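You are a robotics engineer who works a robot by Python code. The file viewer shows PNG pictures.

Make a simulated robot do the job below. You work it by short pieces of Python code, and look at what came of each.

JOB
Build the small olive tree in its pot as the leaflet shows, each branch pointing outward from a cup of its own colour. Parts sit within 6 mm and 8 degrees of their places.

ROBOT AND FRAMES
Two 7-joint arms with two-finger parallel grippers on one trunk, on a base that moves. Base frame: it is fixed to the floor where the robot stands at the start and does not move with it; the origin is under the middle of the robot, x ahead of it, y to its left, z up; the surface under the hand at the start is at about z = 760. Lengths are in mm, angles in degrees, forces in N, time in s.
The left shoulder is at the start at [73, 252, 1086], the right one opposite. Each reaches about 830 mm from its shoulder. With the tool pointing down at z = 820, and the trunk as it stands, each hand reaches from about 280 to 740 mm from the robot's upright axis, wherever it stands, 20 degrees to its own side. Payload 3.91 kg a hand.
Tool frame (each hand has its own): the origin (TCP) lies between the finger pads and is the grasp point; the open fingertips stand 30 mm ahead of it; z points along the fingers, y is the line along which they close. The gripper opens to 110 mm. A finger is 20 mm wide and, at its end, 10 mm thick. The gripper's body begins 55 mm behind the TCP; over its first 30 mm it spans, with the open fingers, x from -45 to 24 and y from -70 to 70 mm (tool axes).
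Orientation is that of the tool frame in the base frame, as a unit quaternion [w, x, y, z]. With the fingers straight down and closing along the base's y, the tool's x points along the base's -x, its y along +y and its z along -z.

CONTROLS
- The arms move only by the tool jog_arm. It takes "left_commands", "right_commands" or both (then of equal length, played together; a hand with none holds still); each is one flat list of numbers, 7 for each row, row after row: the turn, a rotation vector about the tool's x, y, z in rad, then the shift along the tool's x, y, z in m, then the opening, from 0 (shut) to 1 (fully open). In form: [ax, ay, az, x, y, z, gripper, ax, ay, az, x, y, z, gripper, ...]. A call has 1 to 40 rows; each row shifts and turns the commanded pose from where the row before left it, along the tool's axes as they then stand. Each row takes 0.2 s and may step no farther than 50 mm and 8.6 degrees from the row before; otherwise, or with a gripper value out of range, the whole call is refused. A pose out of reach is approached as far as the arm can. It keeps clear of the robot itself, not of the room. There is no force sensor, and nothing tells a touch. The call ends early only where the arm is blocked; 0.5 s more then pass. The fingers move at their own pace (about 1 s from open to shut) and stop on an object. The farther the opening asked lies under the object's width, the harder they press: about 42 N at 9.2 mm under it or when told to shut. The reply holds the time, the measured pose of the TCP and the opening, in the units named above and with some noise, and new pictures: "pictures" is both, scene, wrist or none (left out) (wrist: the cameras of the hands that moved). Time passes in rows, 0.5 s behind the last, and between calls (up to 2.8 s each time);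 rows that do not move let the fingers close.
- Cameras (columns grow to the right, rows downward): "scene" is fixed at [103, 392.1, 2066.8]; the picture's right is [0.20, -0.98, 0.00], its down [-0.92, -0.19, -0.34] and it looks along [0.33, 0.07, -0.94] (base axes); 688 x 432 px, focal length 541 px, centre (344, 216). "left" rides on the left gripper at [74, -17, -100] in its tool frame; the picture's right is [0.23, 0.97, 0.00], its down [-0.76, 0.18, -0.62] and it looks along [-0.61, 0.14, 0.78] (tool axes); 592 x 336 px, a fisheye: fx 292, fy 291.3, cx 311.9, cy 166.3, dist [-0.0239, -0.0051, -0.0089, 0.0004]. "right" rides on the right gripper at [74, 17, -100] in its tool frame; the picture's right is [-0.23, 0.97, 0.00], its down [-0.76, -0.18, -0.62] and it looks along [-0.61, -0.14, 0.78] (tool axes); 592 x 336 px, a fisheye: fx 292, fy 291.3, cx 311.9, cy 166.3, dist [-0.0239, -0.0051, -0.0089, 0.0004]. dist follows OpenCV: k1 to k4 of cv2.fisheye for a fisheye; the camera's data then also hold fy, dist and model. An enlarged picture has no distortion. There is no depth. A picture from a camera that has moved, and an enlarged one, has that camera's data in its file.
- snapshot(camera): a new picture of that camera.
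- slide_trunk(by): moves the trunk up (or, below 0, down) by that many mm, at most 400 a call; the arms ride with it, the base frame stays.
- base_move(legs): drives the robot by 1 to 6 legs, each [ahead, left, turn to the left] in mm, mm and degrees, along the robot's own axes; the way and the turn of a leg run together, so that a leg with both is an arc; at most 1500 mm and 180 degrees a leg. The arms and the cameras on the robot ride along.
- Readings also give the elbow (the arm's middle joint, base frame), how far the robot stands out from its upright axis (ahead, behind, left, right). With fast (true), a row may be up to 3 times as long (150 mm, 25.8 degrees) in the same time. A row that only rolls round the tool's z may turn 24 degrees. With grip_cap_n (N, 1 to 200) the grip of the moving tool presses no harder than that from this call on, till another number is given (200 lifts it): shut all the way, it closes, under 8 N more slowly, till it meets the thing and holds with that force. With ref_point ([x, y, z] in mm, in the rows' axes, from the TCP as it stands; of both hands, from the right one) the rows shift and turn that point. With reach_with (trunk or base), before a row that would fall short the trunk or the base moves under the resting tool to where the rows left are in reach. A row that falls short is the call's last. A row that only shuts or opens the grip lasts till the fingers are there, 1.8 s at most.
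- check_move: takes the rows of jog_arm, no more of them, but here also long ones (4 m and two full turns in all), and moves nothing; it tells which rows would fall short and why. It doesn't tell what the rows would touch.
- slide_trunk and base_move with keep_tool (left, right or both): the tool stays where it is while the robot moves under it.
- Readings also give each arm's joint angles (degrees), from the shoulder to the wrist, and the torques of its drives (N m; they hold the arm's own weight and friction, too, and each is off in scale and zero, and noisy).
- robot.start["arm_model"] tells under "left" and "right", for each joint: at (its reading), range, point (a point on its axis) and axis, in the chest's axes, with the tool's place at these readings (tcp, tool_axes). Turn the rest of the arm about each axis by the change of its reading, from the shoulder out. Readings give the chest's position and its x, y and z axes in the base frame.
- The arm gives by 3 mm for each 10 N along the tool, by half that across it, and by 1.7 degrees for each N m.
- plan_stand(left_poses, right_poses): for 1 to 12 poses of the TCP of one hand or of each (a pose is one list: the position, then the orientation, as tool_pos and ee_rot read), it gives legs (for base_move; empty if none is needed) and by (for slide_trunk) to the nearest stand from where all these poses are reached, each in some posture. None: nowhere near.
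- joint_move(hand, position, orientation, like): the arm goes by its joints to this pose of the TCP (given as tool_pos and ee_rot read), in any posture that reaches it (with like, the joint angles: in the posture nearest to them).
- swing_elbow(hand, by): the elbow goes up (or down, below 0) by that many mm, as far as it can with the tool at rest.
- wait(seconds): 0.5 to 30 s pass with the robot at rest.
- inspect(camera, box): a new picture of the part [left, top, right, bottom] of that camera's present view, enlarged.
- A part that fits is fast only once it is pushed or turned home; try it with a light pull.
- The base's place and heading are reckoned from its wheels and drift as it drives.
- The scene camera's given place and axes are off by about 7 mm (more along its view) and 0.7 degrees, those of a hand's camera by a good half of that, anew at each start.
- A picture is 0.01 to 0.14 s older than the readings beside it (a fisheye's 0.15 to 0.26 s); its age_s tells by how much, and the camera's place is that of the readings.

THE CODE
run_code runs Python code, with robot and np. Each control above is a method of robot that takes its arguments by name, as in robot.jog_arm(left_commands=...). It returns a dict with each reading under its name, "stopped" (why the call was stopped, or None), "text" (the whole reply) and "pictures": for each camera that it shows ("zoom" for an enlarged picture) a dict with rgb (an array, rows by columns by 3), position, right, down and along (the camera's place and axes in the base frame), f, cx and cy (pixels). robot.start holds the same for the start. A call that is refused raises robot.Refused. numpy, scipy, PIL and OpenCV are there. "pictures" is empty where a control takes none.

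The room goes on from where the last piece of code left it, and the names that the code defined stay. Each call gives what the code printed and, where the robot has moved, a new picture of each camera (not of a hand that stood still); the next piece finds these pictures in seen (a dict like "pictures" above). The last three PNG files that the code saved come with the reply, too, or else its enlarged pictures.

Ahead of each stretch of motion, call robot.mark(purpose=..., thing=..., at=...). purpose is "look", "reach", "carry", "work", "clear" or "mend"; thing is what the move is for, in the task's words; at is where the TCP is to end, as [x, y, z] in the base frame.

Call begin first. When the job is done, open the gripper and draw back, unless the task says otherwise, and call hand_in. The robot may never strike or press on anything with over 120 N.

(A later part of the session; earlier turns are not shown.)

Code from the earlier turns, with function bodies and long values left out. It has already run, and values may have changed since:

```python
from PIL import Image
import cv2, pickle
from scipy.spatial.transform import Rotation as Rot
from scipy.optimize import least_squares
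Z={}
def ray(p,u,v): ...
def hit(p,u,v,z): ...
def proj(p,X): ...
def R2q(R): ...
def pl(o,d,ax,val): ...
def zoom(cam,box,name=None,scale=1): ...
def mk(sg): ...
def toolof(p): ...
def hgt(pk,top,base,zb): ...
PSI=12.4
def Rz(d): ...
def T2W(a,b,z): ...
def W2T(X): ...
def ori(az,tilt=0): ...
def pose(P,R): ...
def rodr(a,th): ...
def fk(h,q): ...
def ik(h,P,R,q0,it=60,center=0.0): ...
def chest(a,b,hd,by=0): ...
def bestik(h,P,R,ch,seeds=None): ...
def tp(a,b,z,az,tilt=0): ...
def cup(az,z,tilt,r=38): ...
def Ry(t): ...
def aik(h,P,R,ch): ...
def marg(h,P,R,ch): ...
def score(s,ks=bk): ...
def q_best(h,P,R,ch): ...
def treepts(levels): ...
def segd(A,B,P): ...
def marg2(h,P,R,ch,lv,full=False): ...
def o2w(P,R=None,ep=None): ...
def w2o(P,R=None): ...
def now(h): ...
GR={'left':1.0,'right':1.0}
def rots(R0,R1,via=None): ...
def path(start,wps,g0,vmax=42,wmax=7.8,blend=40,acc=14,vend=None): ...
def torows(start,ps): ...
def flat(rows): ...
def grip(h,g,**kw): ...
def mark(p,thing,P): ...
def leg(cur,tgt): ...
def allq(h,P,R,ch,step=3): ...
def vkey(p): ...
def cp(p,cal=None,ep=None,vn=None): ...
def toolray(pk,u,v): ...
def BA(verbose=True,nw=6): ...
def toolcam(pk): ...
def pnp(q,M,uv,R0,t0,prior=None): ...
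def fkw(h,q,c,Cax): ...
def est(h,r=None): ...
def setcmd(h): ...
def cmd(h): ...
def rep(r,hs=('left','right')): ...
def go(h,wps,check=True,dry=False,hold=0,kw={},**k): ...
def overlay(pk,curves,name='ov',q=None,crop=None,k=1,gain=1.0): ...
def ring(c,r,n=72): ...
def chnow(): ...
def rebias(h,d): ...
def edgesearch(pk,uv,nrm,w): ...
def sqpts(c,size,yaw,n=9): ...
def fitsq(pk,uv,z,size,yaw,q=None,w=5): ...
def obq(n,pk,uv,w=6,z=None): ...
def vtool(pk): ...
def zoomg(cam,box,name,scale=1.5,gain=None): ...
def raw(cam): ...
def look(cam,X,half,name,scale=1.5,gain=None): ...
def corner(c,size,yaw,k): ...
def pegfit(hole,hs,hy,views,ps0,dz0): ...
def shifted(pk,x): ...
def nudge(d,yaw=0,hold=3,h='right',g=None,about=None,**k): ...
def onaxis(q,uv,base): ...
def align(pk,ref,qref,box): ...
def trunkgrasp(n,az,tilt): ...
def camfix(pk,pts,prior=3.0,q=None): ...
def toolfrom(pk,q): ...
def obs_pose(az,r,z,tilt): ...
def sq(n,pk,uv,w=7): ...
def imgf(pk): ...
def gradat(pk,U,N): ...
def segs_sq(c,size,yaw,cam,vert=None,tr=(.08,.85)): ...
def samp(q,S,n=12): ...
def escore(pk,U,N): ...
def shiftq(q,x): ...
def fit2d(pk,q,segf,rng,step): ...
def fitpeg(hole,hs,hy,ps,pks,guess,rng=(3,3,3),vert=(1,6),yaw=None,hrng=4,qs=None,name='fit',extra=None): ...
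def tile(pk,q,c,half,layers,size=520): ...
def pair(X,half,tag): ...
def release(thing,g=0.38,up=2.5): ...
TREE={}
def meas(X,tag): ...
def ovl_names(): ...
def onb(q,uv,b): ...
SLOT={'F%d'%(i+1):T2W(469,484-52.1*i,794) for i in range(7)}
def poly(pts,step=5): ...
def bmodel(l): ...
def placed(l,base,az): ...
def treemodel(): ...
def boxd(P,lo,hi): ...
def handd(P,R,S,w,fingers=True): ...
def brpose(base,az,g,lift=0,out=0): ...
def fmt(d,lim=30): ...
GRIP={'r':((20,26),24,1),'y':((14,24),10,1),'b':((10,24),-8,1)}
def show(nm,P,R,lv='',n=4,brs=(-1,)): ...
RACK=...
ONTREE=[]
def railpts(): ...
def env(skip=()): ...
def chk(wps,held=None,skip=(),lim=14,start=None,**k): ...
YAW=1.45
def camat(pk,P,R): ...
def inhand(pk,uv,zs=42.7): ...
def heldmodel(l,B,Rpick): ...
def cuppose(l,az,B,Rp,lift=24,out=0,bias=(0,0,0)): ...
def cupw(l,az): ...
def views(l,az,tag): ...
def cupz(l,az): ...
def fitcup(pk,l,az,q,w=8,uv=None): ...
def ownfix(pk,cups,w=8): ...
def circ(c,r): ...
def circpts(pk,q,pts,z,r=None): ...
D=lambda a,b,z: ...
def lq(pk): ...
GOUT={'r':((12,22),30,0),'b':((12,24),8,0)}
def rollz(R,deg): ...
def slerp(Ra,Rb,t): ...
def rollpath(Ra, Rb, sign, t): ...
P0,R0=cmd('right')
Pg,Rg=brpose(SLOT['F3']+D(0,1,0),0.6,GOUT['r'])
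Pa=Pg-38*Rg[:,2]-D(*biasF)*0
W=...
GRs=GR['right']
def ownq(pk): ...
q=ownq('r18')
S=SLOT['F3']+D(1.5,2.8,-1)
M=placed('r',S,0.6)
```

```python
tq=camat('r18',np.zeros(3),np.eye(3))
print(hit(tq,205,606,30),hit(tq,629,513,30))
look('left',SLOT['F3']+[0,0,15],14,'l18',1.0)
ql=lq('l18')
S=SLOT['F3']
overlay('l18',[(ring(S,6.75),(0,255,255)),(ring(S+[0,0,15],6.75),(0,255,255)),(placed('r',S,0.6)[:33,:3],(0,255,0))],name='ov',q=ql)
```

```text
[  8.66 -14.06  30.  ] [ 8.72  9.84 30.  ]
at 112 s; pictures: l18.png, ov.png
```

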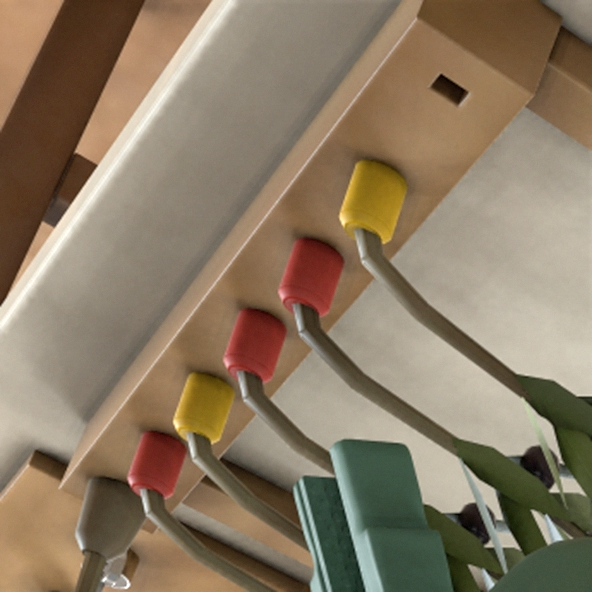

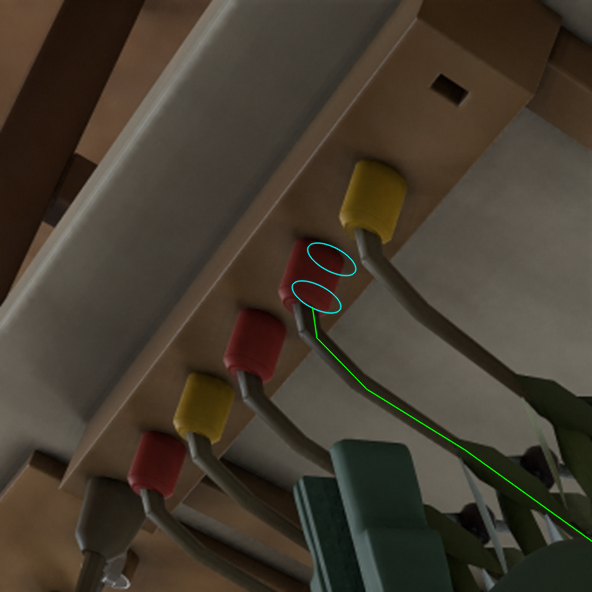

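```python
S=SLOT['F3']+D(6.4,6.3,-1.3)
Pg,Rg=brpose(S,0.6,GOUT['r']); Pg=Pg+1.9*Rg[:,1]
W=[(Pg-24*Rg[:,2],Rg,0.18,10),(Pg,Rg,0.16)]
go('right',W,hold=1,vmax=30)
look('right',SLOT['F3']+[0,0,15],40,'r19',1.5)
tq=camat('r19',np.zeros(3),np.eye(3))
```

```text
5 rows
t 113.6 stopped None chest [78.0, 730.8, 1224.2]
right cmdtip [486.68 382.82 813.4 ] cam/rd/fk-cmd [-2.  -3.6  3.2] [-1.8 -4.   3.1] [-0.6 -3.1  2.3] rot [-0.13  0.03  0.06] w 18.4 
   q [68.9, 82.0, -92.9, 122.5, 88.3, -76.9, -128.0] elb [ 456.  163. 1175.] tq [4.8, 6.49, 5.52, 1.6, 0.49, -0.48, 0.02]
at 114 s; pictures: scene, right, r19.png
```

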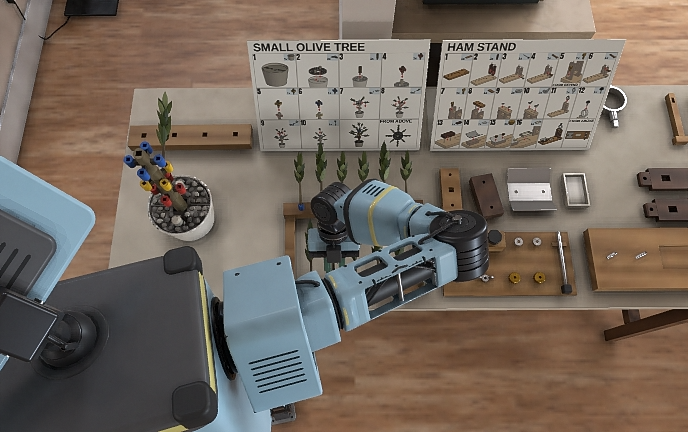

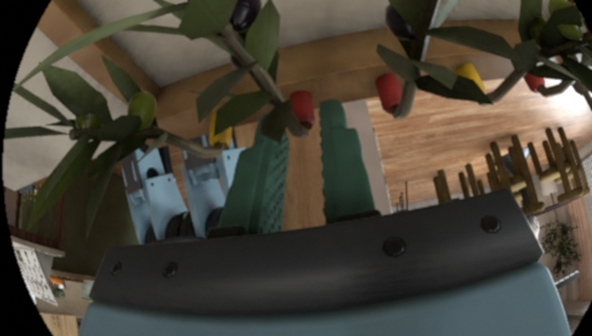

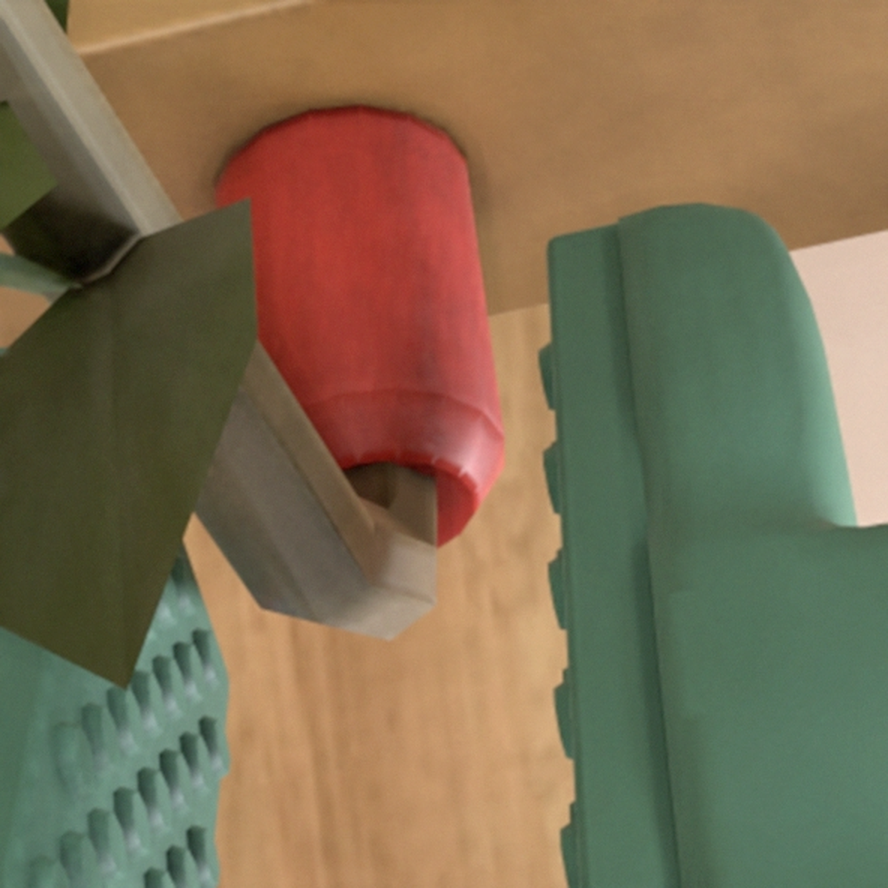

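```python
def fitsleeve(q,arcs,sil=(),c0=None,tilt=False,zprior=None,ax0=(0,0)):
    # arcs: list of (h,r,[uv]) ; sil: silhouette px of the r=6.75 cylinder
    o=np.array(q['position'])
    def rd(u,v):
        r=ray(q,u,v); r=r[1] if isinstance(r,tuple) else r; r=np.array(r); return r/np.linalg.norm(r)
    def f(x):
        c=x[:3]; n=np.r_[x[3:5] if tilt else ax0,1.0]; n/=np.linalg.norm(n); E=[]
        for h,r,pts in arcs:
            for u,v in pts:
                d=rd(u,v); t=((c+h*n-o)@n)/(d@n); X=o+t*d; w=X-c-h*n; e=np.linalg.norm(w)-r
                wn=w/np.linalg.norm(w); tg=np.cross(n,wn); m=np.cross(tg,d); m/=np.linalg.norm(m)
                E.append(e*abs(m@wn))
        for u,v in sil:
            d=rd(u,v); m=np.cross(d,n); m/=np.linalg.norm(m); E.append(abs((c-o)@m)-6.75)
        if zprior is not None: E.append((c[2]-zprior[0])*0.08/zprior[1])
        if tilt: E+=list(x[3:5]*0.08/0.04)
        return np.array(E)
    s=least_squares(f,np.r_[c0,[0,0]] if tilt else c0)
    return s.x,s.fun
q=ownq('r19'); P,R=cmd('right')
arc=[(0,6.75,[(220,175),(275,120),(310,109),(360,105),(410,117),(466,156)])]
x,e=fitsleeve(q,arc,[(470,190),(486,300),(500,420)],S,zprior=(792,2)); print(W2T(x)-W2T(S),e.round(2)); print('B',R.T@(x-P))
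for (u,v,h) in [(290,450,34.5),(350,580,30)]:
    X=hit(q,u,v,x[2]+h); print('stem tool',R.T@(X-P))
print(hit(tq,549,240,30))
```

```text
[ 1.14  0.42 -1.79] [-0.08  0.1   0.08  0.01 -0.19  0.11  0.01  0.04 -0.11 -0.04]
B [ 2.49 -3.81 54.53]
stem tool [12.21 -2.06  9.08]
stem tool [-2.53 -3.78 22.79]
[ 8.65  8.3  30.  ]
at 114 s; pictures: none, as the robot has not moved
```

```python
P,R=cmd('right')
go('right',[(P-1.1*R[:,1],R,0.11)],hold=0)
grip('right',0)
look('right',SLOT['F3']+[0,0,15],40,'r20',1.5)
```

```text
1 rows
t 114.3 stopped None chest [78.1, 730.8, 1224.2]
right cmdtip [486.67 383.92 813.4 ] cam/rd/fk-cmd [-3.3 -4.1  3.1] [-0.2 -4.1  3.1] [-1.1 -3.6  1.7] rot [-0.18  0.06 -0.04] w 12.4 
   q [68.8, 81.8, -92.9, 122.5, 88.2, -77.0, -127.7] elb [ 453.  164. 1172.] tq [5.03, 6.89, 5.75, 2.25, 0.57, -0.64, 0.01]
t 114.9 stopped None chest [78.1, 730.8, 1224.2]
right cmdtip [486.67 383.92 813.4 ] cam/rd/fk-cmd [-3.3 -4.1  3.1] [-0.2 -4.1  3.2] [-1.1 -3.6  1.7] rot [-0.18  0.07 -0.04] w 5.1 
   q [68.8, 81.8, -92.9, 122.5, 88.2, -77.0, -127.7] elb [ 453.  164. 1172.] tq [5.81, 7.34, 5.56, 2.53, 0.49, -0.53, 0.0]
at 115 s; pictures: scene, right, r20.png
```

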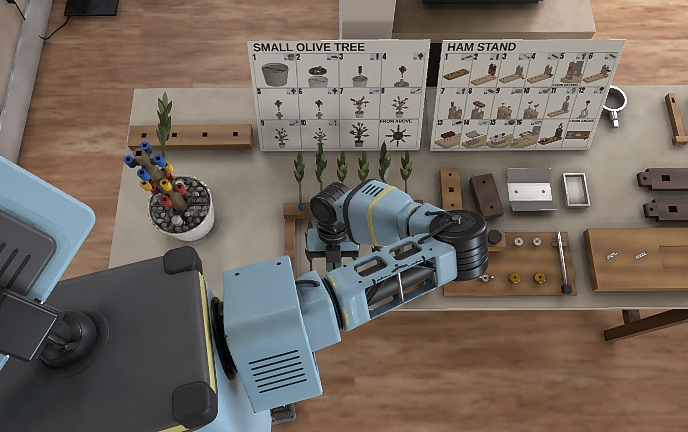

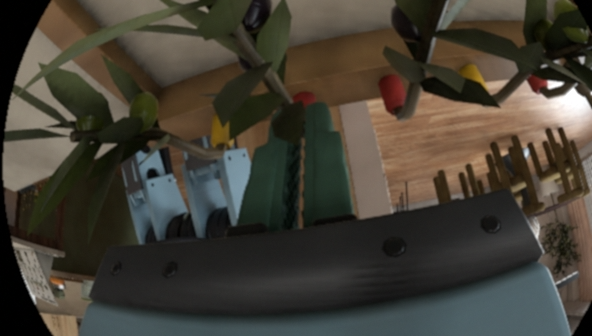

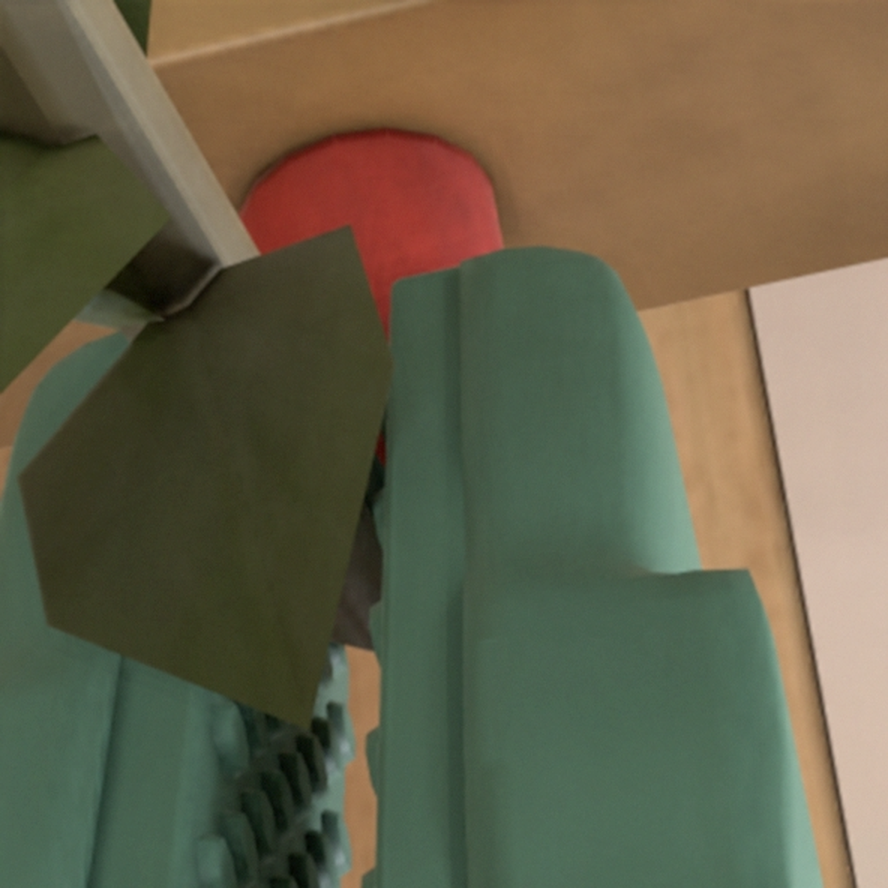

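```python
q=ownq('r20'); P,R=cmd('right')
arc=[(0,6.75,[(243,205),(262,178),(300,150),(335,133),(385,128),(435,136),(475,156),(492,185)])]
x,e=fitsleeve(q,arc,[(499,225),(502,242)],S,zprior=(791.5,1.5)); print(W2T(x)-W2T(S),e.round(2)); B=R.T@(x-P); print('B',B)
Rp=R.copy(); del RACK['F3']
HM=heldmodel('r',B,Rp)
bias=(-2.5,-2.5,1.5)
Pc,Rc=cuppose('r',270,B,Rp,lift=25,out=0,bias=bias)
Po,Ro=cuppose('r',270,B,Rp,lift=27,out=45,bias=bias)
print(W2T(Pc),W2T(Po))
W=[(P+[0,0,34],R,0,12),(P+D(5,10,150),slerp(R,Rc,0.12),0,60),(Po+D(-40,-70,12),slerp(R,Rc,0.8),0,60),(Po,Rc,0,25),(Pc,Rc,0)]
chk(W,held=HM,lim=20)
```

```text
[ 0.47 -0.4  -0.98] [ 0.09 -0.12 -0.1   0.12  0.05 -0.02  0.01 -0.05  0.    0.03  0.01]
B [ 1.51 -1.9  54.17]
[ 653.62  690.87 1041.12] [ 654.75  645.88 1043.12]
19 rows; near: 0[bodyL:10 camL:18 held:-8 heldL:14] 1[held:-1 heldL:15] 2[heldL:16] 16[held:8] 17[bump:9 fing:7 held:3] 18[bump:3 fing:2 held:2]
every row is in reach
at 115 s; pictures: scene
```

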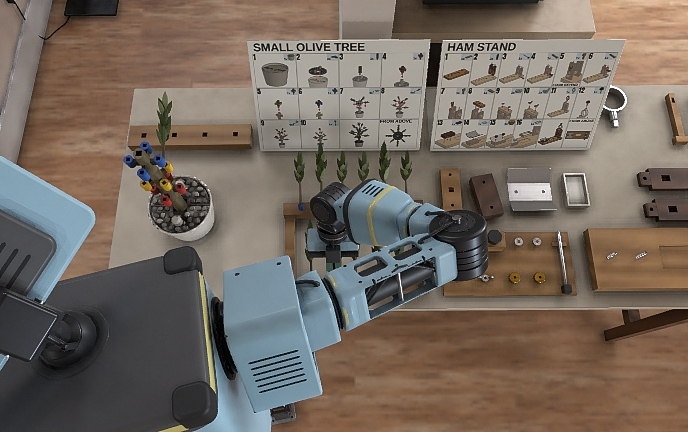

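```python
def near(P,R,w=5,held=None):
    S_=env()
    d=handd(P,R,S_,w)
    return d
print(type(env()), np.asarray(env()).shape)
for out,lift in ((0,25),(3,25),(6,25),(0,22),(0,10),(0,0)):
    Pc_,Rc_=cuppose('r',270,B,Rp,lift=lift,out=out,bias=(0,0,0))
    d=handd(Pc_,Rc_,env(),5)
    print(out,lift,{k:round(float(np.min(v)),1) for k,v in d.items()} if isinstance(d,dict) else d)
```

```text
<class 'numpy.ndarray'> (3259, 5)
0 25 {'body': 23.3, 'bodyL': 85.7, 'bump': 6.8, 'bumpL': 108.8, 'wrist': 48.6, 'wristL': 143.3, 'cam': 118.6, 'camL': 195.7, 'fing': 4.8, 'fingL': 78.3}
3 25 {'body': 26.3, 'bodyL': 87.4, 'bump': 9.4, 'bumpL': 109.9, 'wrist': 51.2, 'wristL': 145.0, 'cam': 121.5, 'camL': 198.0, 'fing': 7.2, 'fingL': 79.5}
6 25 {'body': 29.3, 'bodyL': 89.1, 'bump': 12.1, 'bumpL': 111.0, 'wrist': 53.8, 'wristL': 146.7, 'cam': 124.5, 'camL': 200.4, 'fing': 9.9, 'fingL': 80.7}
0 22 {'body': 23.3, 'bodyL': 83.6, 'bump': 5.5, 'bumpL': 106.9, 'wrist': 47.1, 'wristL': 141.5, 'cam': 118.3, 'camL': 194.8, 'fing': 4.6, 'fingL': 77.8}
0 10 {'body': 23.3, 'bodyL': 76.1, 'bump': 5.5, 'bumpL': 99.3, 'wrist': 41.7, 'wristL': 134.6, 'cam': 117.9, 'camL': 191.6, 'fing': 8.6, 'fingL': 76.8}
0 0 {'body': 25.8, 'bodyL': 70.8, 'bump': 5.2, 'bumpL': 93.4, 'wrist': 38.3, 'wristL': 129.1, 'cam': 117.9, 'camL': 189.3, 'fing': 13.3, 'fingL': 77.5}
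at 115 s; pictures: none, as the robot has not moved
```

```python
bias=(-2.5,-2.5,1.0)
Pc,Rc=cuppose('r',270,B,Rp,lift=25,out=2.5,bias=bias)
Po,Ro=cuppose('r',270,B,Rp,lift=27,out=45,bias=bias)
W=[(P+[0,0,34],R,0,12),(P+D(5,10,150),slerp(R,Rc,0.12),0,60),(Po+D(-40,-70,12),slerp(R,Rc,0.8),0,60),(Po,Rc,0,25),(Pc,Rc,0)]
mark('carry','red branch 2',Pc)
go('right',W,hold=3)
views('r',270,'21')
```

```text
22 rows
t 119.4 stopped None chest [77.8, 730.6, 1224.8]
right cmdtip [ 653.3   703.36 1015.64] cam/rd/fk-cmd [-1.2 -2.5  0. ] [-1.2 -1.6 -0. ] [-1.1 -2.5 -1.1] rot [-0.33 -0.17  0.27] w 5.1 
   q [95.9, 50.5, -80.3, 122.0, 88.7, -65.4, -7.3] elb [ 600.  290. 1183.] tq [12.5, 0.51, 8.77, 0.51, 0.2, 0.25, -0.02]
at 119 s; pictures: scene, right, r21.png, ltile.png
```

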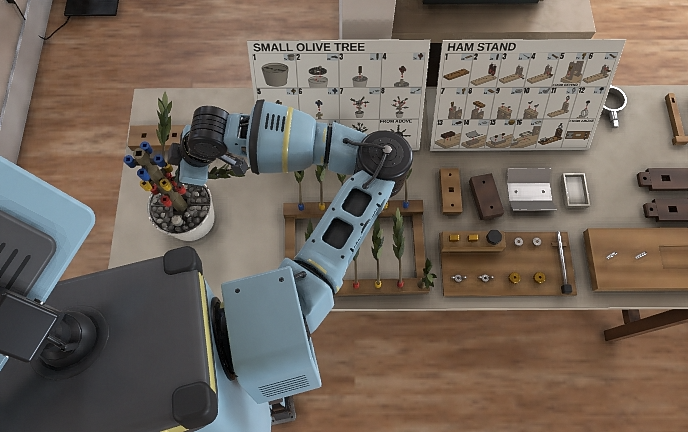

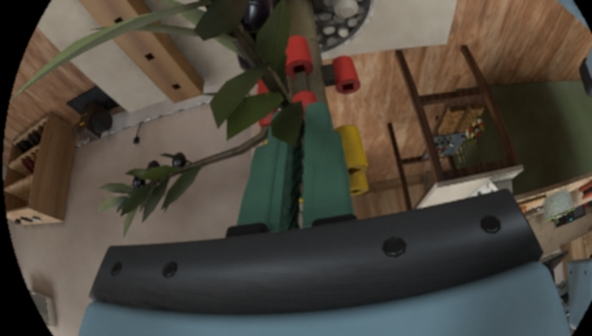

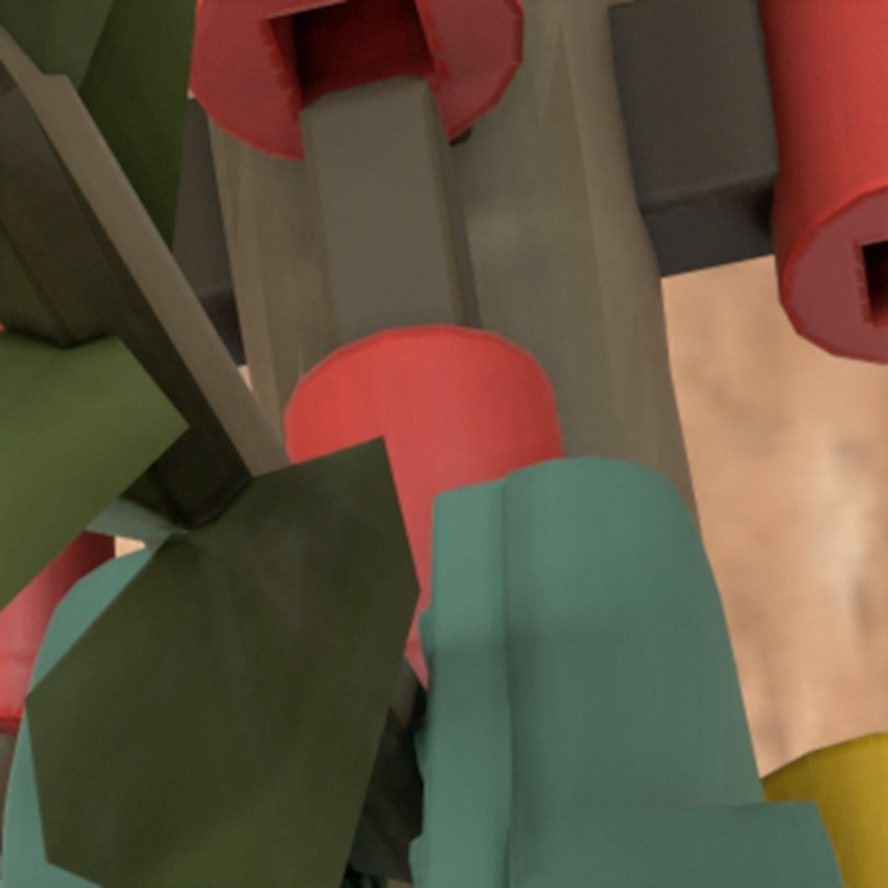

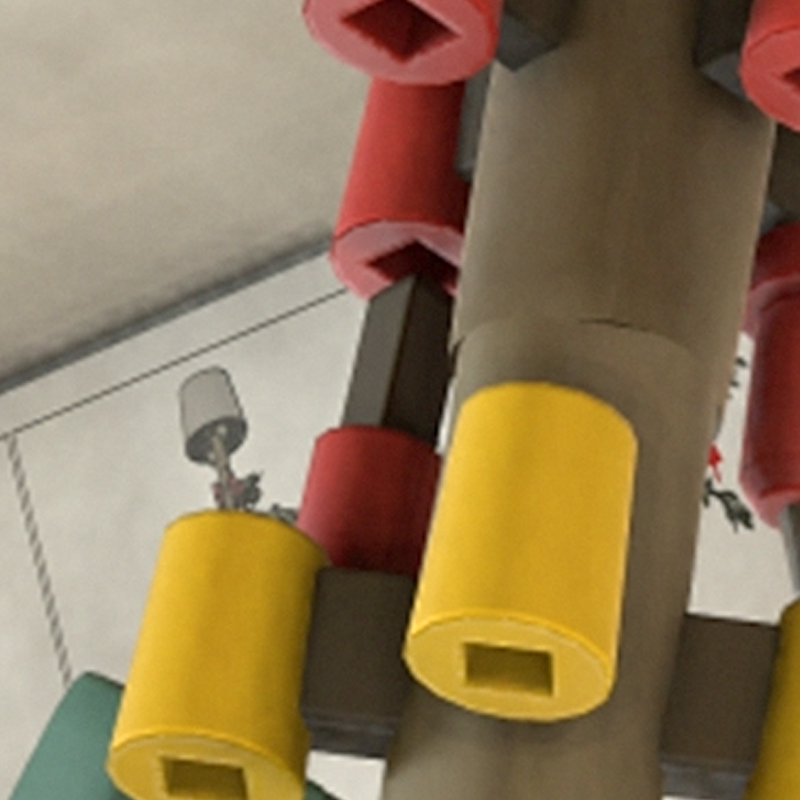

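```python
c=cupw('r',270)
look('right',c+[0,0,6],26,'r22',1.0)
qr=cp(Z['r22']); ql=lq('l21')
fitpeg(c,7.6,YAW,7.0,['r22','l21'],(0,0,5),rng=(4,4,3),vert=(1,12),qs={'r22':qr,'l21':ql})
```

```text
peg-hole (a,b,z) [-4.3  4.3  3.3] score 17.6
at 119 s; pictures: r22.png, fit.png
```

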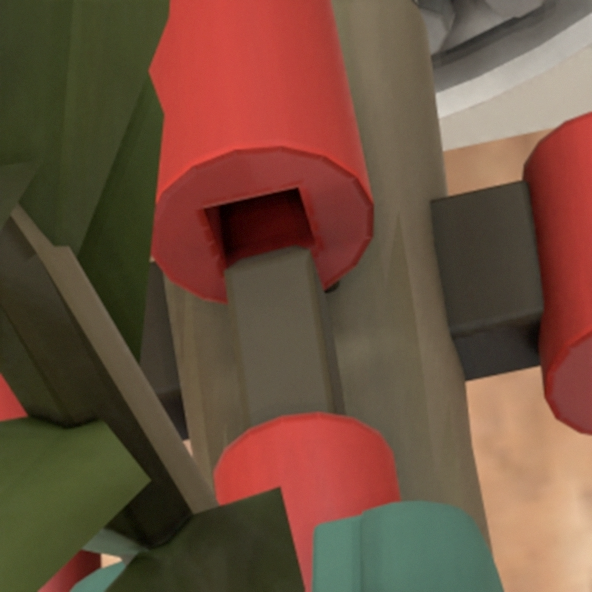

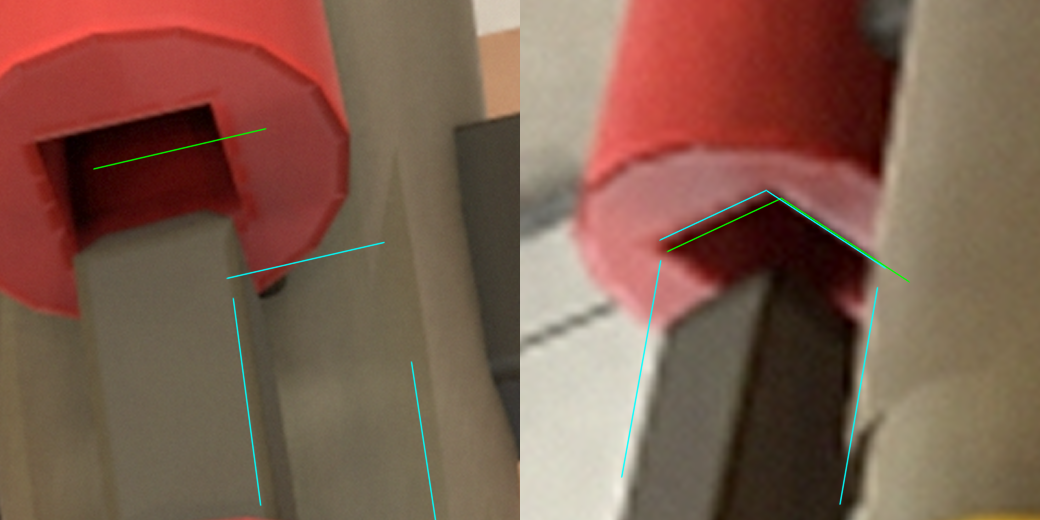

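```python
print({k:(v if k!='rgb' else v.shape) for k,v in Z['r22'].items()})
print({k:(v if k!='rgb' else None) for k,v in qr.items()})
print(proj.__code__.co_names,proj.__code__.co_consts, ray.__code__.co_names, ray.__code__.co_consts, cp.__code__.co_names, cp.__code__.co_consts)
print(ray(qr,100,100))
```

```text
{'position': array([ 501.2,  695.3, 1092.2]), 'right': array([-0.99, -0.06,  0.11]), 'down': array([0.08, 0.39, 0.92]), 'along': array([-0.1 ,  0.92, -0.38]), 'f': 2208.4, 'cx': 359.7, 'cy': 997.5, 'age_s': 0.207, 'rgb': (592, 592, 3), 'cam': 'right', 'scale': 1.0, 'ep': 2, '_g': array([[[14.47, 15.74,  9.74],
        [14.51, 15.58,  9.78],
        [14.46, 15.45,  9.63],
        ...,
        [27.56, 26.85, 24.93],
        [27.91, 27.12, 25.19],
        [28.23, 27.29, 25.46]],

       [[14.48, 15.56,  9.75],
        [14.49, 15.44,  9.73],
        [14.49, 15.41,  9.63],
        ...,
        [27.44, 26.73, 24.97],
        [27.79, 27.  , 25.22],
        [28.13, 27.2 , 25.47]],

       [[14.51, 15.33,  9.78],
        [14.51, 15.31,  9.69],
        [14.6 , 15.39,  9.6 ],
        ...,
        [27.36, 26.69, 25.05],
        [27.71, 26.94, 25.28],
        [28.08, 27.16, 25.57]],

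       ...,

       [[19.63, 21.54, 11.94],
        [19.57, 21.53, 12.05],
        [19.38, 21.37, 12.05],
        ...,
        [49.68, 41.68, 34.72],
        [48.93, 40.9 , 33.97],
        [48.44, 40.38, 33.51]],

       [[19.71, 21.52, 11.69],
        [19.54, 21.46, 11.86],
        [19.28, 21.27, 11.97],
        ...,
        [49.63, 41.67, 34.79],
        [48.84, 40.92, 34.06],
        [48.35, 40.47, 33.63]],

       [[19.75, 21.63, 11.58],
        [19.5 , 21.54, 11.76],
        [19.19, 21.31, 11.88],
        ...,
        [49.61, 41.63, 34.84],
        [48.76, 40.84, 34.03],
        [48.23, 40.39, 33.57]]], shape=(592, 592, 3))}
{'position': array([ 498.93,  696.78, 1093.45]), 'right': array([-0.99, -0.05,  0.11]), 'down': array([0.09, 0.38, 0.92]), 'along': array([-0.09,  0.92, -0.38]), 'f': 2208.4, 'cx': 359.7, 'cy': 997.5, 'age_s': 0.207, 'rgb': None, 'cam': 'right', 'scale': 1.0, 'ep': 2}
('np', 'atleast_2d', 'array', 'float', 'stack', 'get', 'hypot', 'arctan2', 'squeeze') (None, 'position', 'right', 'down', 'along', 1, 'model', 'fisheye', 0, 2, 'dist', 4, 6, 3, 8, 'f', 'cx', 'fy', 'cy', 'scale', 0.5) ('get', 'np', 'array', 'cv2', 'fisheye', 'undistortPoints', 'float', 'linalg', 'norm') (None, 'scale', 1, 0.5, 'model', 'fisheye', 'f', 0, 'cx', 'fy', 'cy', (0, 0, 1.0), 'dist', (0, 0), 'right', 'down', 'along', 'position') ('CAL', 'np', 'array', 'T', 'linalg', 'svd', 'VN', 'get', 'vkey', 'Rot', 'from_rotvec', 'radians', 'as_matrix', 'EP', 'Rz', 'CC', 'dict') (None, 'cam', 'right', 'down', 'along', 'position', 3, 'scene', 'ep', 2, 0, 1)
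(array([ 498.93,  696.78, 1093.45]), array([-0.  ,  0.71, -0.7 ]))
at 119 s; pictures: none, as the robot has not moved
```

```python
class View:
    def __init__(s,pk,q,X,half,size=700,gain=None):
        s.pk=pk; s.q=dict(q); s.size=size
        u=proj(q,X); d=np.linalg.norm(X-q['position']); r=np.array(q['right'])
        pp=np.linalg.norm(proj(q,X+r*half)-u); s.k=size/2/pp; s.u0=u-pp
        sc=Z[pk].get('scale',1); G=np.arange(size)
        mx=((G/s.k+s.u0[0]+0.5)/sc-0.5).astype(np.float32); my=((G/s.k+s.u0[1]+0.5)/sc-0.5).astype(np.float32)
        im=cv2.remap(np.asarray(Z[pk]['rgb']).astype(np.float32),*np.meshgrid(mx,my),cv2.INTER_CUBIC)
        g=gain or min(2.5,250/np.percentile(im,99)); s.im=np.clip(255*np.clip(im*g/255,0,1)**0.8,0,255).astype(np.uint8)
    def proj(s,X): return (proj(s.q,X)-s.u0)*s.k
    def px(s,u,v): return np.array([u,v])/s.k+s.u0
    def ray(s,u,v): return ray(s.q,*s.px(u,v))
    def hit(s,u,v,z): return hit(s.q,*s.px(u,v),z)
    def draw(s,curves=()):
        im=s.im.copy()
        for C,col in curves:
            U=np.atleast_2d(s.proj(C)); cv2.polylines(im,[np.round(U*16).astype(np.int32)],False,col,1,cv2.LINE_AA,4)
        return im
V={}
def sv(name,*ims): Image.fromarray(np.hstack(ims)).save(name+'.png')
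def sq(c,size,yaw):
    k=np.array([[1,1],[-1,1],[-1,-1],[1,-1],[1,1]])*size/2
    return c+np.c_[k,np.zeros(5)]@Rz(PSI+yaw).T
def two(l,az,tag,hr=26,hl=14,up=8,half=16,cams='rl'):
    c=cupw(l,az) if l!='t' else TREE['blutop']
    out=[]
    for k,cam,h in (('r','right',hr),('l','left',hl)):
        if k not in cams: continue
        pk=k+tag; look(cam,c+[0,0,up],h,pk,1.0); os.remove(pk+'.png')
        V[k]=View(pk,ownq(pk) if k=='r' else lq(pk),c+[0,0,up],half); sv('v'+k,V[k].im)
V['r']=View('r22',qr,c+[0,0,6],13); V['l']=View('l21',ql,c+[0,0,6],13)
sv('vr',V['r'].im); sv('vl',V['l'].im)
```

```text
at 119 s; pictures: vr.png, vl.png
```

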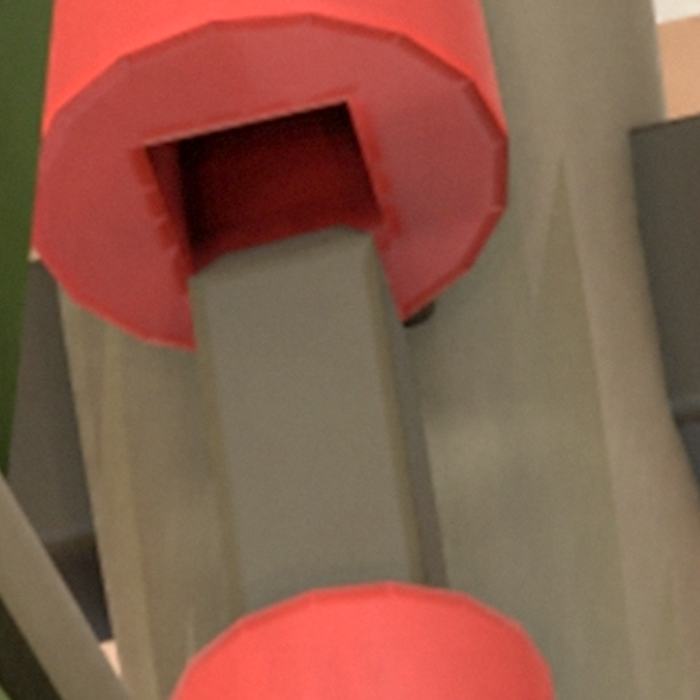

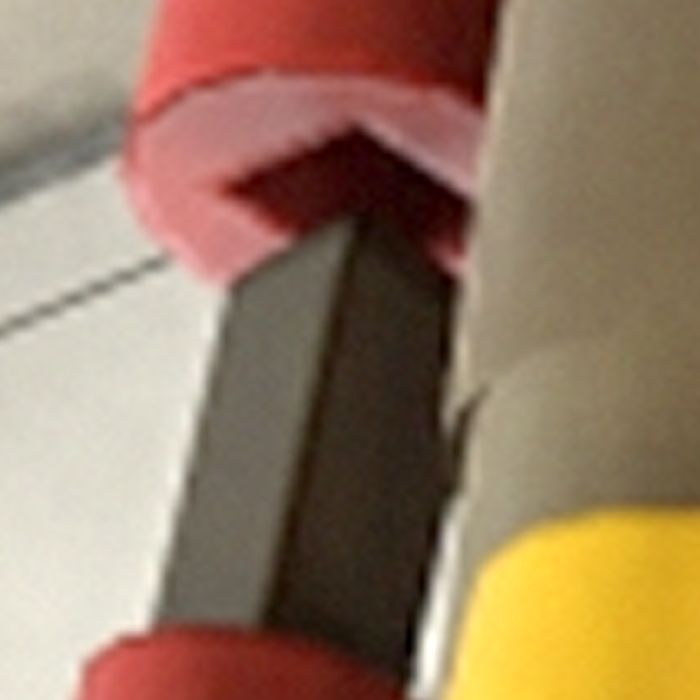

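```python
def manfit(c,obs,hs=7.6,ps=7.0,hy=YAW,L=18.5,rs=6.75,zp=None,name='fit',cupr=9.1):
    # unknown: chamfer-top centre (3), tilt(2), yaw, L ; per view 2D shift
    ks=list(obs)
    def model(x):
        p=c+Rz(PSI)@x[:3]; Rr=Rz(PSI)@Rot.from_rotvec(np.radians([-x[4],x[3],0])).as_matrix()@Rz(hy+x[5])
        K=np.array([[1,1,0],[-1,1,0],[-1,-1,0],[1,-1,0]])*(ps/2-0.08)@Rr.T+p
        t=np.linspace(0,2*np.pi,181); ringp=np.c_[rs*np.cos(t),rs*np.sin(t),0*t+x[6]]@Rr.T+p
        return p,Rr,K,ringp
    def dline(U,u):
        A,Bq=U[:-1],U[1:]; d=Bq-A; t=np.clip(((u-A)*d).sum(1)/(d*d).sum(1),0,1); w=u-A-t[:,None]*d; n=np.linalg.norm(w,axis=1); i=n.argmin()
        return n[i]*np.sign(d[i,0]*w[i,1]-d[i,1]*w[i,0])
    H=sq(c,hs,hy); CR=ring(c,cupr)
    sh={}
    for k in ks:
        o=obs[k]; U=V[k].proj(H[:4]); best=None
        if o.get('hole'):
            h=np.array(o['hole'],float)
            for j in range(4):
                s=h[0]-U[j]; e=sum(np.linalg.norm(U+s-p_,axis=1).min() for p_ in h)+0.05*np.linalg.norm(s)
                if best is None or e<best[0]: best=(e,s)
            sh[k]=best[1]
        else: sh[k]=np.array(o.get('sh',(0,0)),float)
    def f(x):
        p,Rr,K,rg=model(x); E=[]
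        for i,k in enumerate(ks):
            v=V[k]; s=x[7+2*i:9+2*i]; o=obs[k]; pm=np.linalg.norm(v.proj(c+np.array(v.q['right']))-v.proj(c)); sg=pm*o.get('sig',0.1 if k=='r' else 0.18)
            U=v.proj(H)+s
            for u in o.get('hole',()): d=U[:4]-u; E+=list(d[np.linalg.norm(d,axis=1).argmin()]/sg)
            for u in o.get('hedge',()): E.append(dline(U,np.array(u))/sg)
            for u in o.get('cup',()): E.append(dline(v.proj(CR)+s,np.array(u))/sg/1.5)
            U=v.proj(K)+s; U2=v.proj(K+25*Rr[:,2])+s; U0=v.proj(K-3*Rr[:,2])+s
            for u in o.get('tip',()): d=U-u; E+=list(d[np.linalg.norm(d,axis=1).argmin()]/sg/2)
            dd=(U2-U0).mean(0); nn=np.array([-dd[1],dd[0]]); lat=U@nn; iL,iR=lat.argmax(),lat.argmin()
            for u in o.get('sil',()):
                es=[dline(np.array([U0[j],U2[j]]),np.array(u)) for j in (iL,iR)]; E.append(min(es,key=abs)/sg)
            jn=np.linalg.norm(K-v.q['position'],axis=1).argmin()
            for u in o.get('ridge',()): E.append(dline(np.array([U0[jn],U2[jn]]),np.array(u))/sg/1.5)
            for u in o.get('arc',()): E.append(dline(v.proj(rg)+s,np.array(u))/sg/1.5)
        E+=[x[3]/2,x[4]/2,x[5]/3,(x[6]-L)/0.6]
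        if zp is not None: E.append((x[2]-zp[0])/zp[1])
        return np.array(E)
    best=None
    for g in ([0,0,5],[2,0,5],[-2,0,5],[0,2,5],[0,-2,5],[0,0,8],[0,0,-3]):
        s=least_squares(f,np.r_[g,0,0,0,L,np.concatenate([sh[k] for k in ks])],loss='soft_l1')
        if best is None or s.cost<best.cost: best=s
    x=best.x; p,Rr,K,rg=model(x); sd=np.sqrt(np.diag(np.linalg.pinv(best.jac.T@best.jac)))
    print('chamfer top - hole (a,b,z)',x[:3].round(2),'sd',sd[:3].round(2),'lean a,b',x[3:5].round(1),'yaw %.1f L %.1f cost %.1f'%(x[5],x[6],best.cost),'gap to seat %.1f'%(x[2]+x[6]))
    ims=[]
    for i,k in enumerate(ks):
        v=V[k]; u0=v.u0.copy(); v.u0=u0-x[7+2*i:9+2*i]/v.k
        ims.append(v.draw([(H,(0,255,0)),(CR,(0,255,0)),(np.r_[K,K[:1]],(0,255,255)),(rg,(0,255,255))]+[(np.array([kk,kk+x[6]*Rr[:,2]]),(0,255,255)) for kk in K])); v.u0=u0
    sv(name,*[cv2.resize(i_,(520,520),interpolation=cv2.INTER_AREA) for i_ in ims])
    return x
x=manfit(c,{'r':dict(hole=[(146,147),(348,101)],sil=[(190,280),(232,610),(405,330),(445,580)],arc=[(190,668),(240,620),(310,590),(390,582),(460,592),(520,625),(545,660)],tip=[(189,277),(372,235)]),
 'l':dict(hole=[(222,192),(356,123)],sil=[(228,300),(157,620),(455,300),(412,660)],ridge=[(352,230),(264,625)],tip=[(230,287),(357,216),(457,285)],arc=[(85,662),(115,638),(180,627),(250,629),(330,642),(400,675)])})
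```

```text
chamfer top - hole (a,b,z) [-0.47  1.28  4.8 ] sd [0.09 0.25 0.24] lean a,b [-0.9 -1.8] yaw 1.1 L 18.1 cost 16.8 gap to seat 22.9
at 119 s; pictures: fit.png
```

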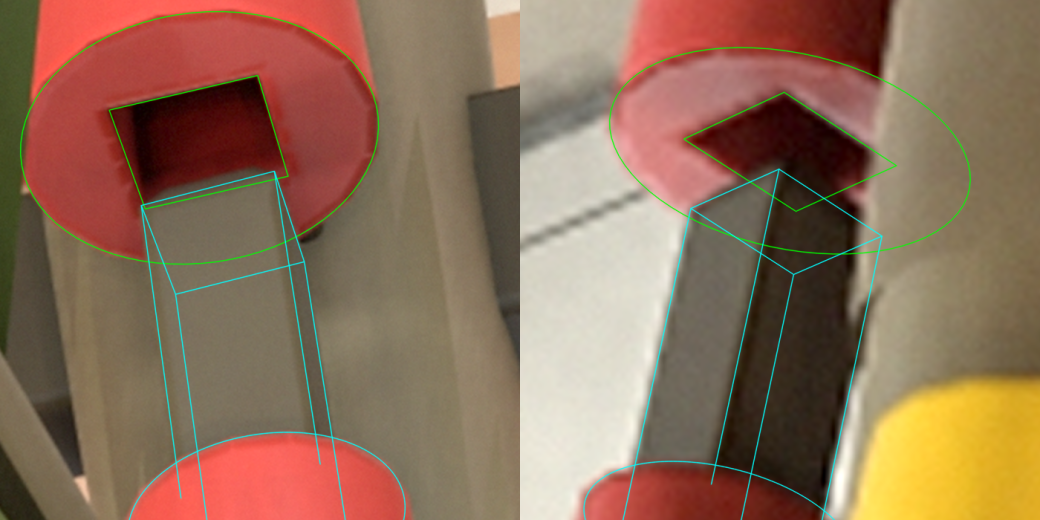

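```python
def enter(x,depth=3.0,hold=2):
    P,R=cmd('right')
    d=-x[:2]
    go('right',[(P+D(d[0],d[1],-min(1.0,max(0,x[2]-3.5))),R,GR['right']),(P+D(d[0],d[1],-x[2]-depth),R,GR['right'])],hold=hold,vmax=25)
enter(x)
two('r',270,'23',half=15,up=8)
```

```text
4 rows
t 120.3 stopped None chest [77.8, 730.6, 1224.8]
right cmdtip [ 653.77  702.08 1007.84] cam/rd/fk-cmd [-1.3 -2.1  0.1] [-1.4 -2.4  0.3] [-1.6 -2.5 -1.2] rot [-0.37 -0.18  0.22] w 5.1 
   q [95.0, 50.7, -80.7, 122.0, 87.8, -64.8, -7.5] elb [ 599.  290. 1178.] tq [12.59, 0.4, 8.26, 0.13, 0.3, 0.23, -0.03]
Traceback (most recent call last):
  File "code135", line 6, in <module>
    two('r',270,'23',half=15,up=8)
    ~~~^^^^^^^^^^^^^^^^^^^^^^^^^^^
  File "code133", line 29, in two
    pk=k+tag; look(cam,c+[0,0,up],h,pk,1.0); os.remove(pk+'.png')
                                             ^^
NameError: name 'os' is not defined. Did you forget to import 'os'?
at 120 s; pictures: scene, right, r23.png
```

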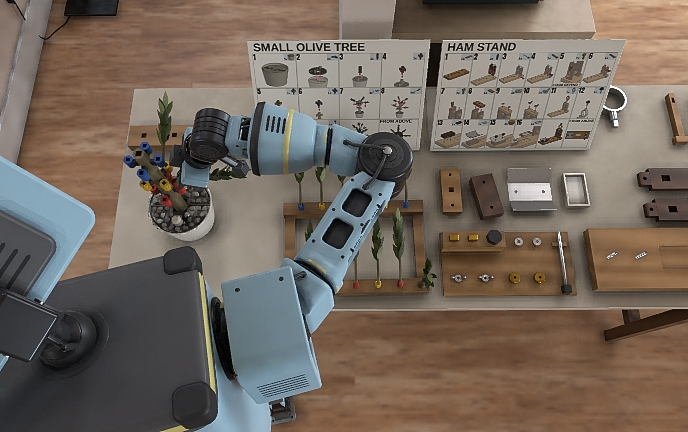

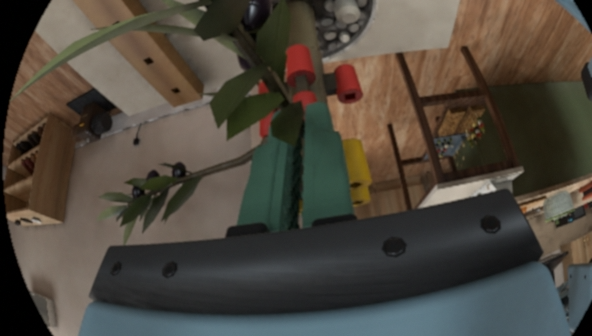

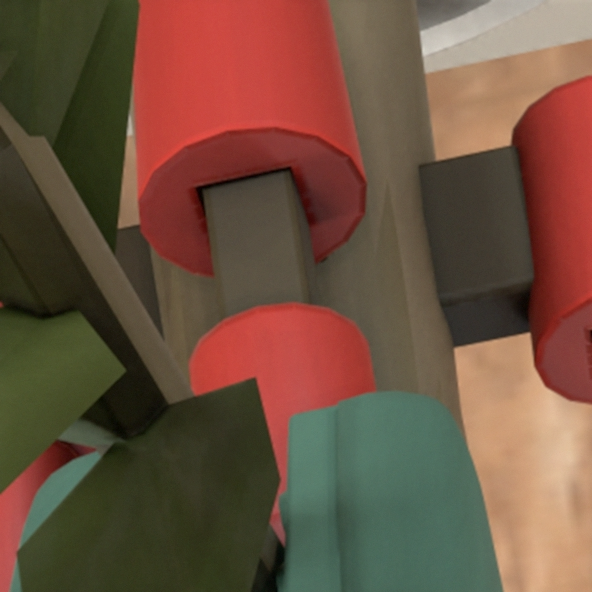

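```python
import os
P,R=cmd('right')
go('right',[(P+D(0.35,0.4,-16.3),R,GR['right'])],hold=2,vmax=35)
two('r',270,'24',half=20,up=4)
```

```text
4 rows
t 121.4 stopped None chest [77.8, 730.5, 1224.7]
right cmdtip [654.12 702.48 991.54] cam/rd/fk-cmd [-2.  -2.   1.1] [-1.1 -1.   1.8] [-1.3 -2.1  0.4] rot [-0.44 -0.18  0.23] w 5.1 
   q [93.4, 50.5, -81.5, 121.6, 85.9, -63.6, -7.9] elb [ 597.  288. 1174.] tq [12.27, 1.5, 8.32, 0.91, 0.33, 0.31, -0.04]
at 121 s; pictures: scene, right, vr.png, vl.png
```

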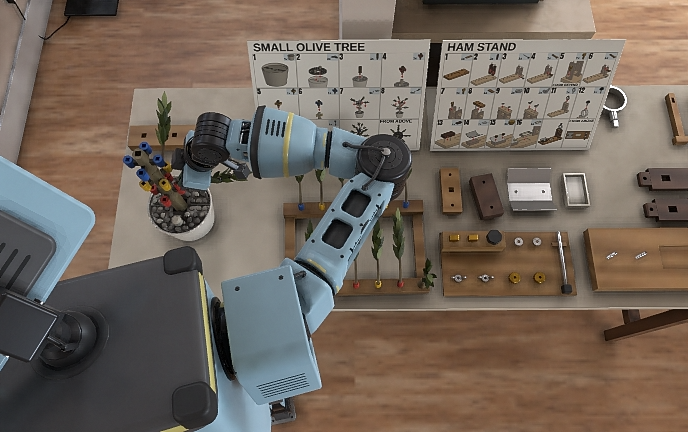

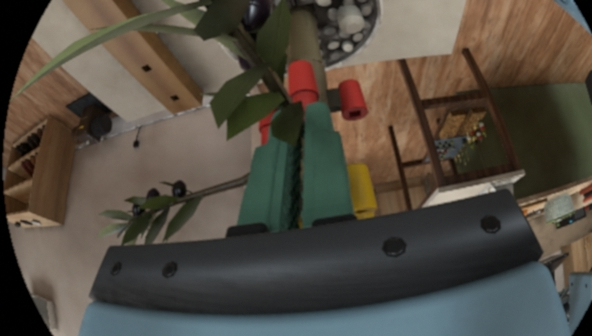

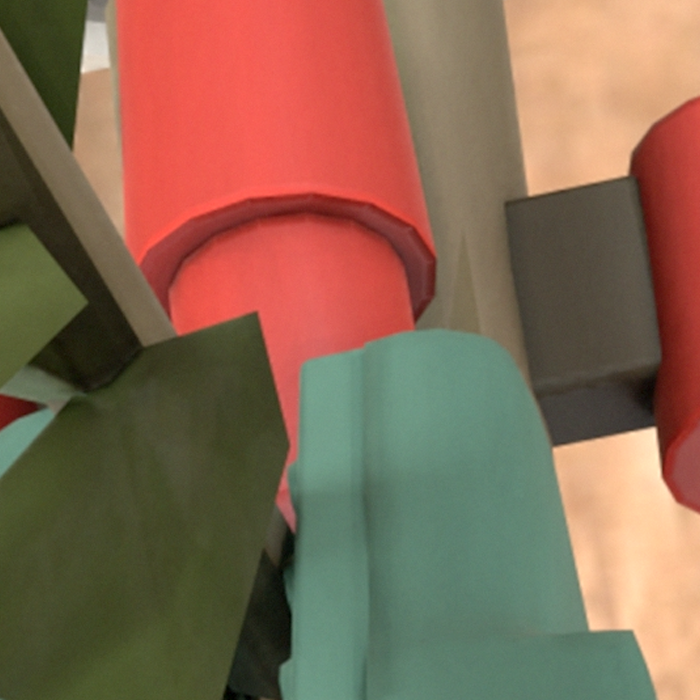

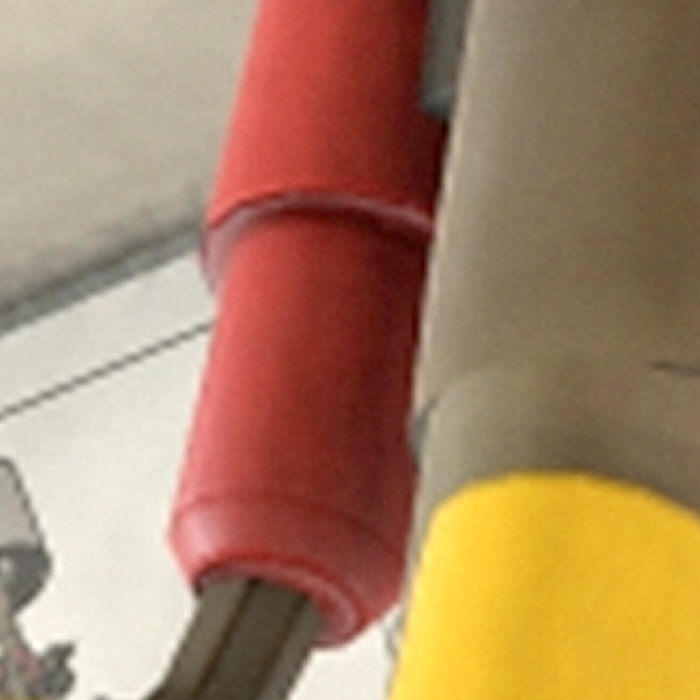

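```python
ONTREE.append(('r',270))
P0,R0=cmd('right')
biasF=np.array([-1.5,-2.6,1.0])
def pregrasp(slot,g,back=38,off=(0,0,0)):
    Pg,Rg=brpose(SLOT[slot]+D(*off)-D(*biasF),0.6,g)
    return Pg-back*Rg[:,2],Rg
Pa,Rg=pregrasp('F4',GRIP['r'],off=(0,1.5,0))
W=[(P0-62*R0[:,2]+D(0,0,6),R0,0.17,25),
   (T2W(600,560,1080),rollpath(R0,Rg,1,0.35),0.2,60),
   (Pa-70*Rg[:,2]+D(-10,15,10),rollpath(R0,Rg,1,0.92),0.2,50),
   (Pa,Rg,0.2)]
def chk0(W,P0,R0,lim=20):
    GRs=GR['right']; GR['right']=0.16
    try: chk(W,start=(P0+[0,0,1.5],R0),lim=lim)
    finally: GR['right']=GRs
chk0(W,P0,R0)
go('right',W,dry=True)
show('F4',Pa,Rg)
Pc,Rc=brpose(cupw('r',90),90+YAW,GRIP['r'],lift=25); show('r90',Pc,Rc)
```

```text
19 rows; near: 0[bodyL:15 bump:8 camL:10 fing:2 fingL:16] 1[bump:17 fing:4 fingL:16] 2[fingL:13] 3[fingL:5] 4[fingL:-2] 5[fingL:0] 6[fingL:11] 16[fingL:18] 17[fingL:14] 18[fing:16 fingL:12]
20 rows; CHECK: every row is in reach
F4 wrist [ 595.  335. 1053.]
    mg 11 [ 119   93 -136  125   87  -80   45] [ 403  141 1198] clear 356
    mg 18 [ 51  93 -70 125  89 -77  45] [ 413  143 1214] clear 356
    mg 18 [  9  95 -30 125  91 -73  45] [ 424  147 1229] clear 356
r90 wrist [ 647.  881. 1221.]
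    mg  2 [ 108    0  -91   78   92 -113    1] [ 630  573 1226] clear 48
    mg 17 [ 122   -3 -110   78  110  -97   -2] [ 616  584 1298] clear 77
    mg 13 [ 135  -10 -128   78  128  -84   -9] [ 580  612 1357] clear 98
    mg  2 [ 145  -20 -145   78  148  -73  -21] [ 529  653 1392] clear 110
at 121 s; pictures: scene
```

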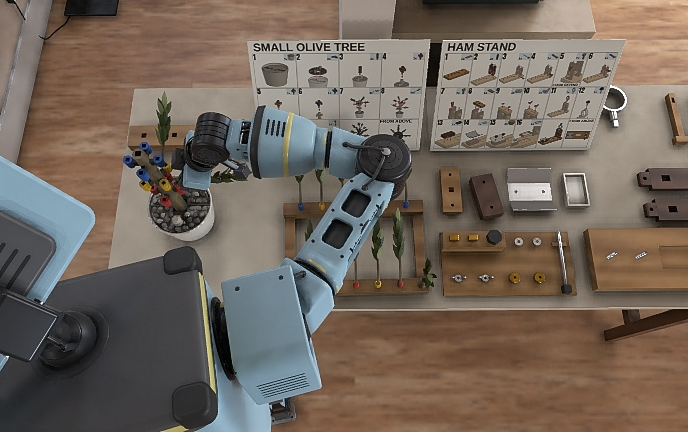

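```python
W=[(P0-70*R0[:,2]+D(0,0,10),R0,0.17,25),
   (T2W(575,590,1090),rollpath(R0,Rg,1,0.3),0.2,60),
   (Pa-70*Rg[:,2]+D(-10,15,10),rollpath(R0,Rg,1,0.92),0.2,50),
   (Pa,Rg,0.2)]
chk0(W,P0,R0)
go('right',W,dry=True)
```

```text
20 rows; near: 0[bodyL:14 bump:8 camL:10 fing:2 fingL:16] 1[bump:16 fing:3 fingL:17] 2[fingL:18] 3[fingL:15] 4[fingL:13] 5[fingL:18] 17[fingL:18] 18[fingL:13] 19[fing:16 fingL:12]
20 rows; CHECK: every row is in reach
at 121 s; pictures: scene
```

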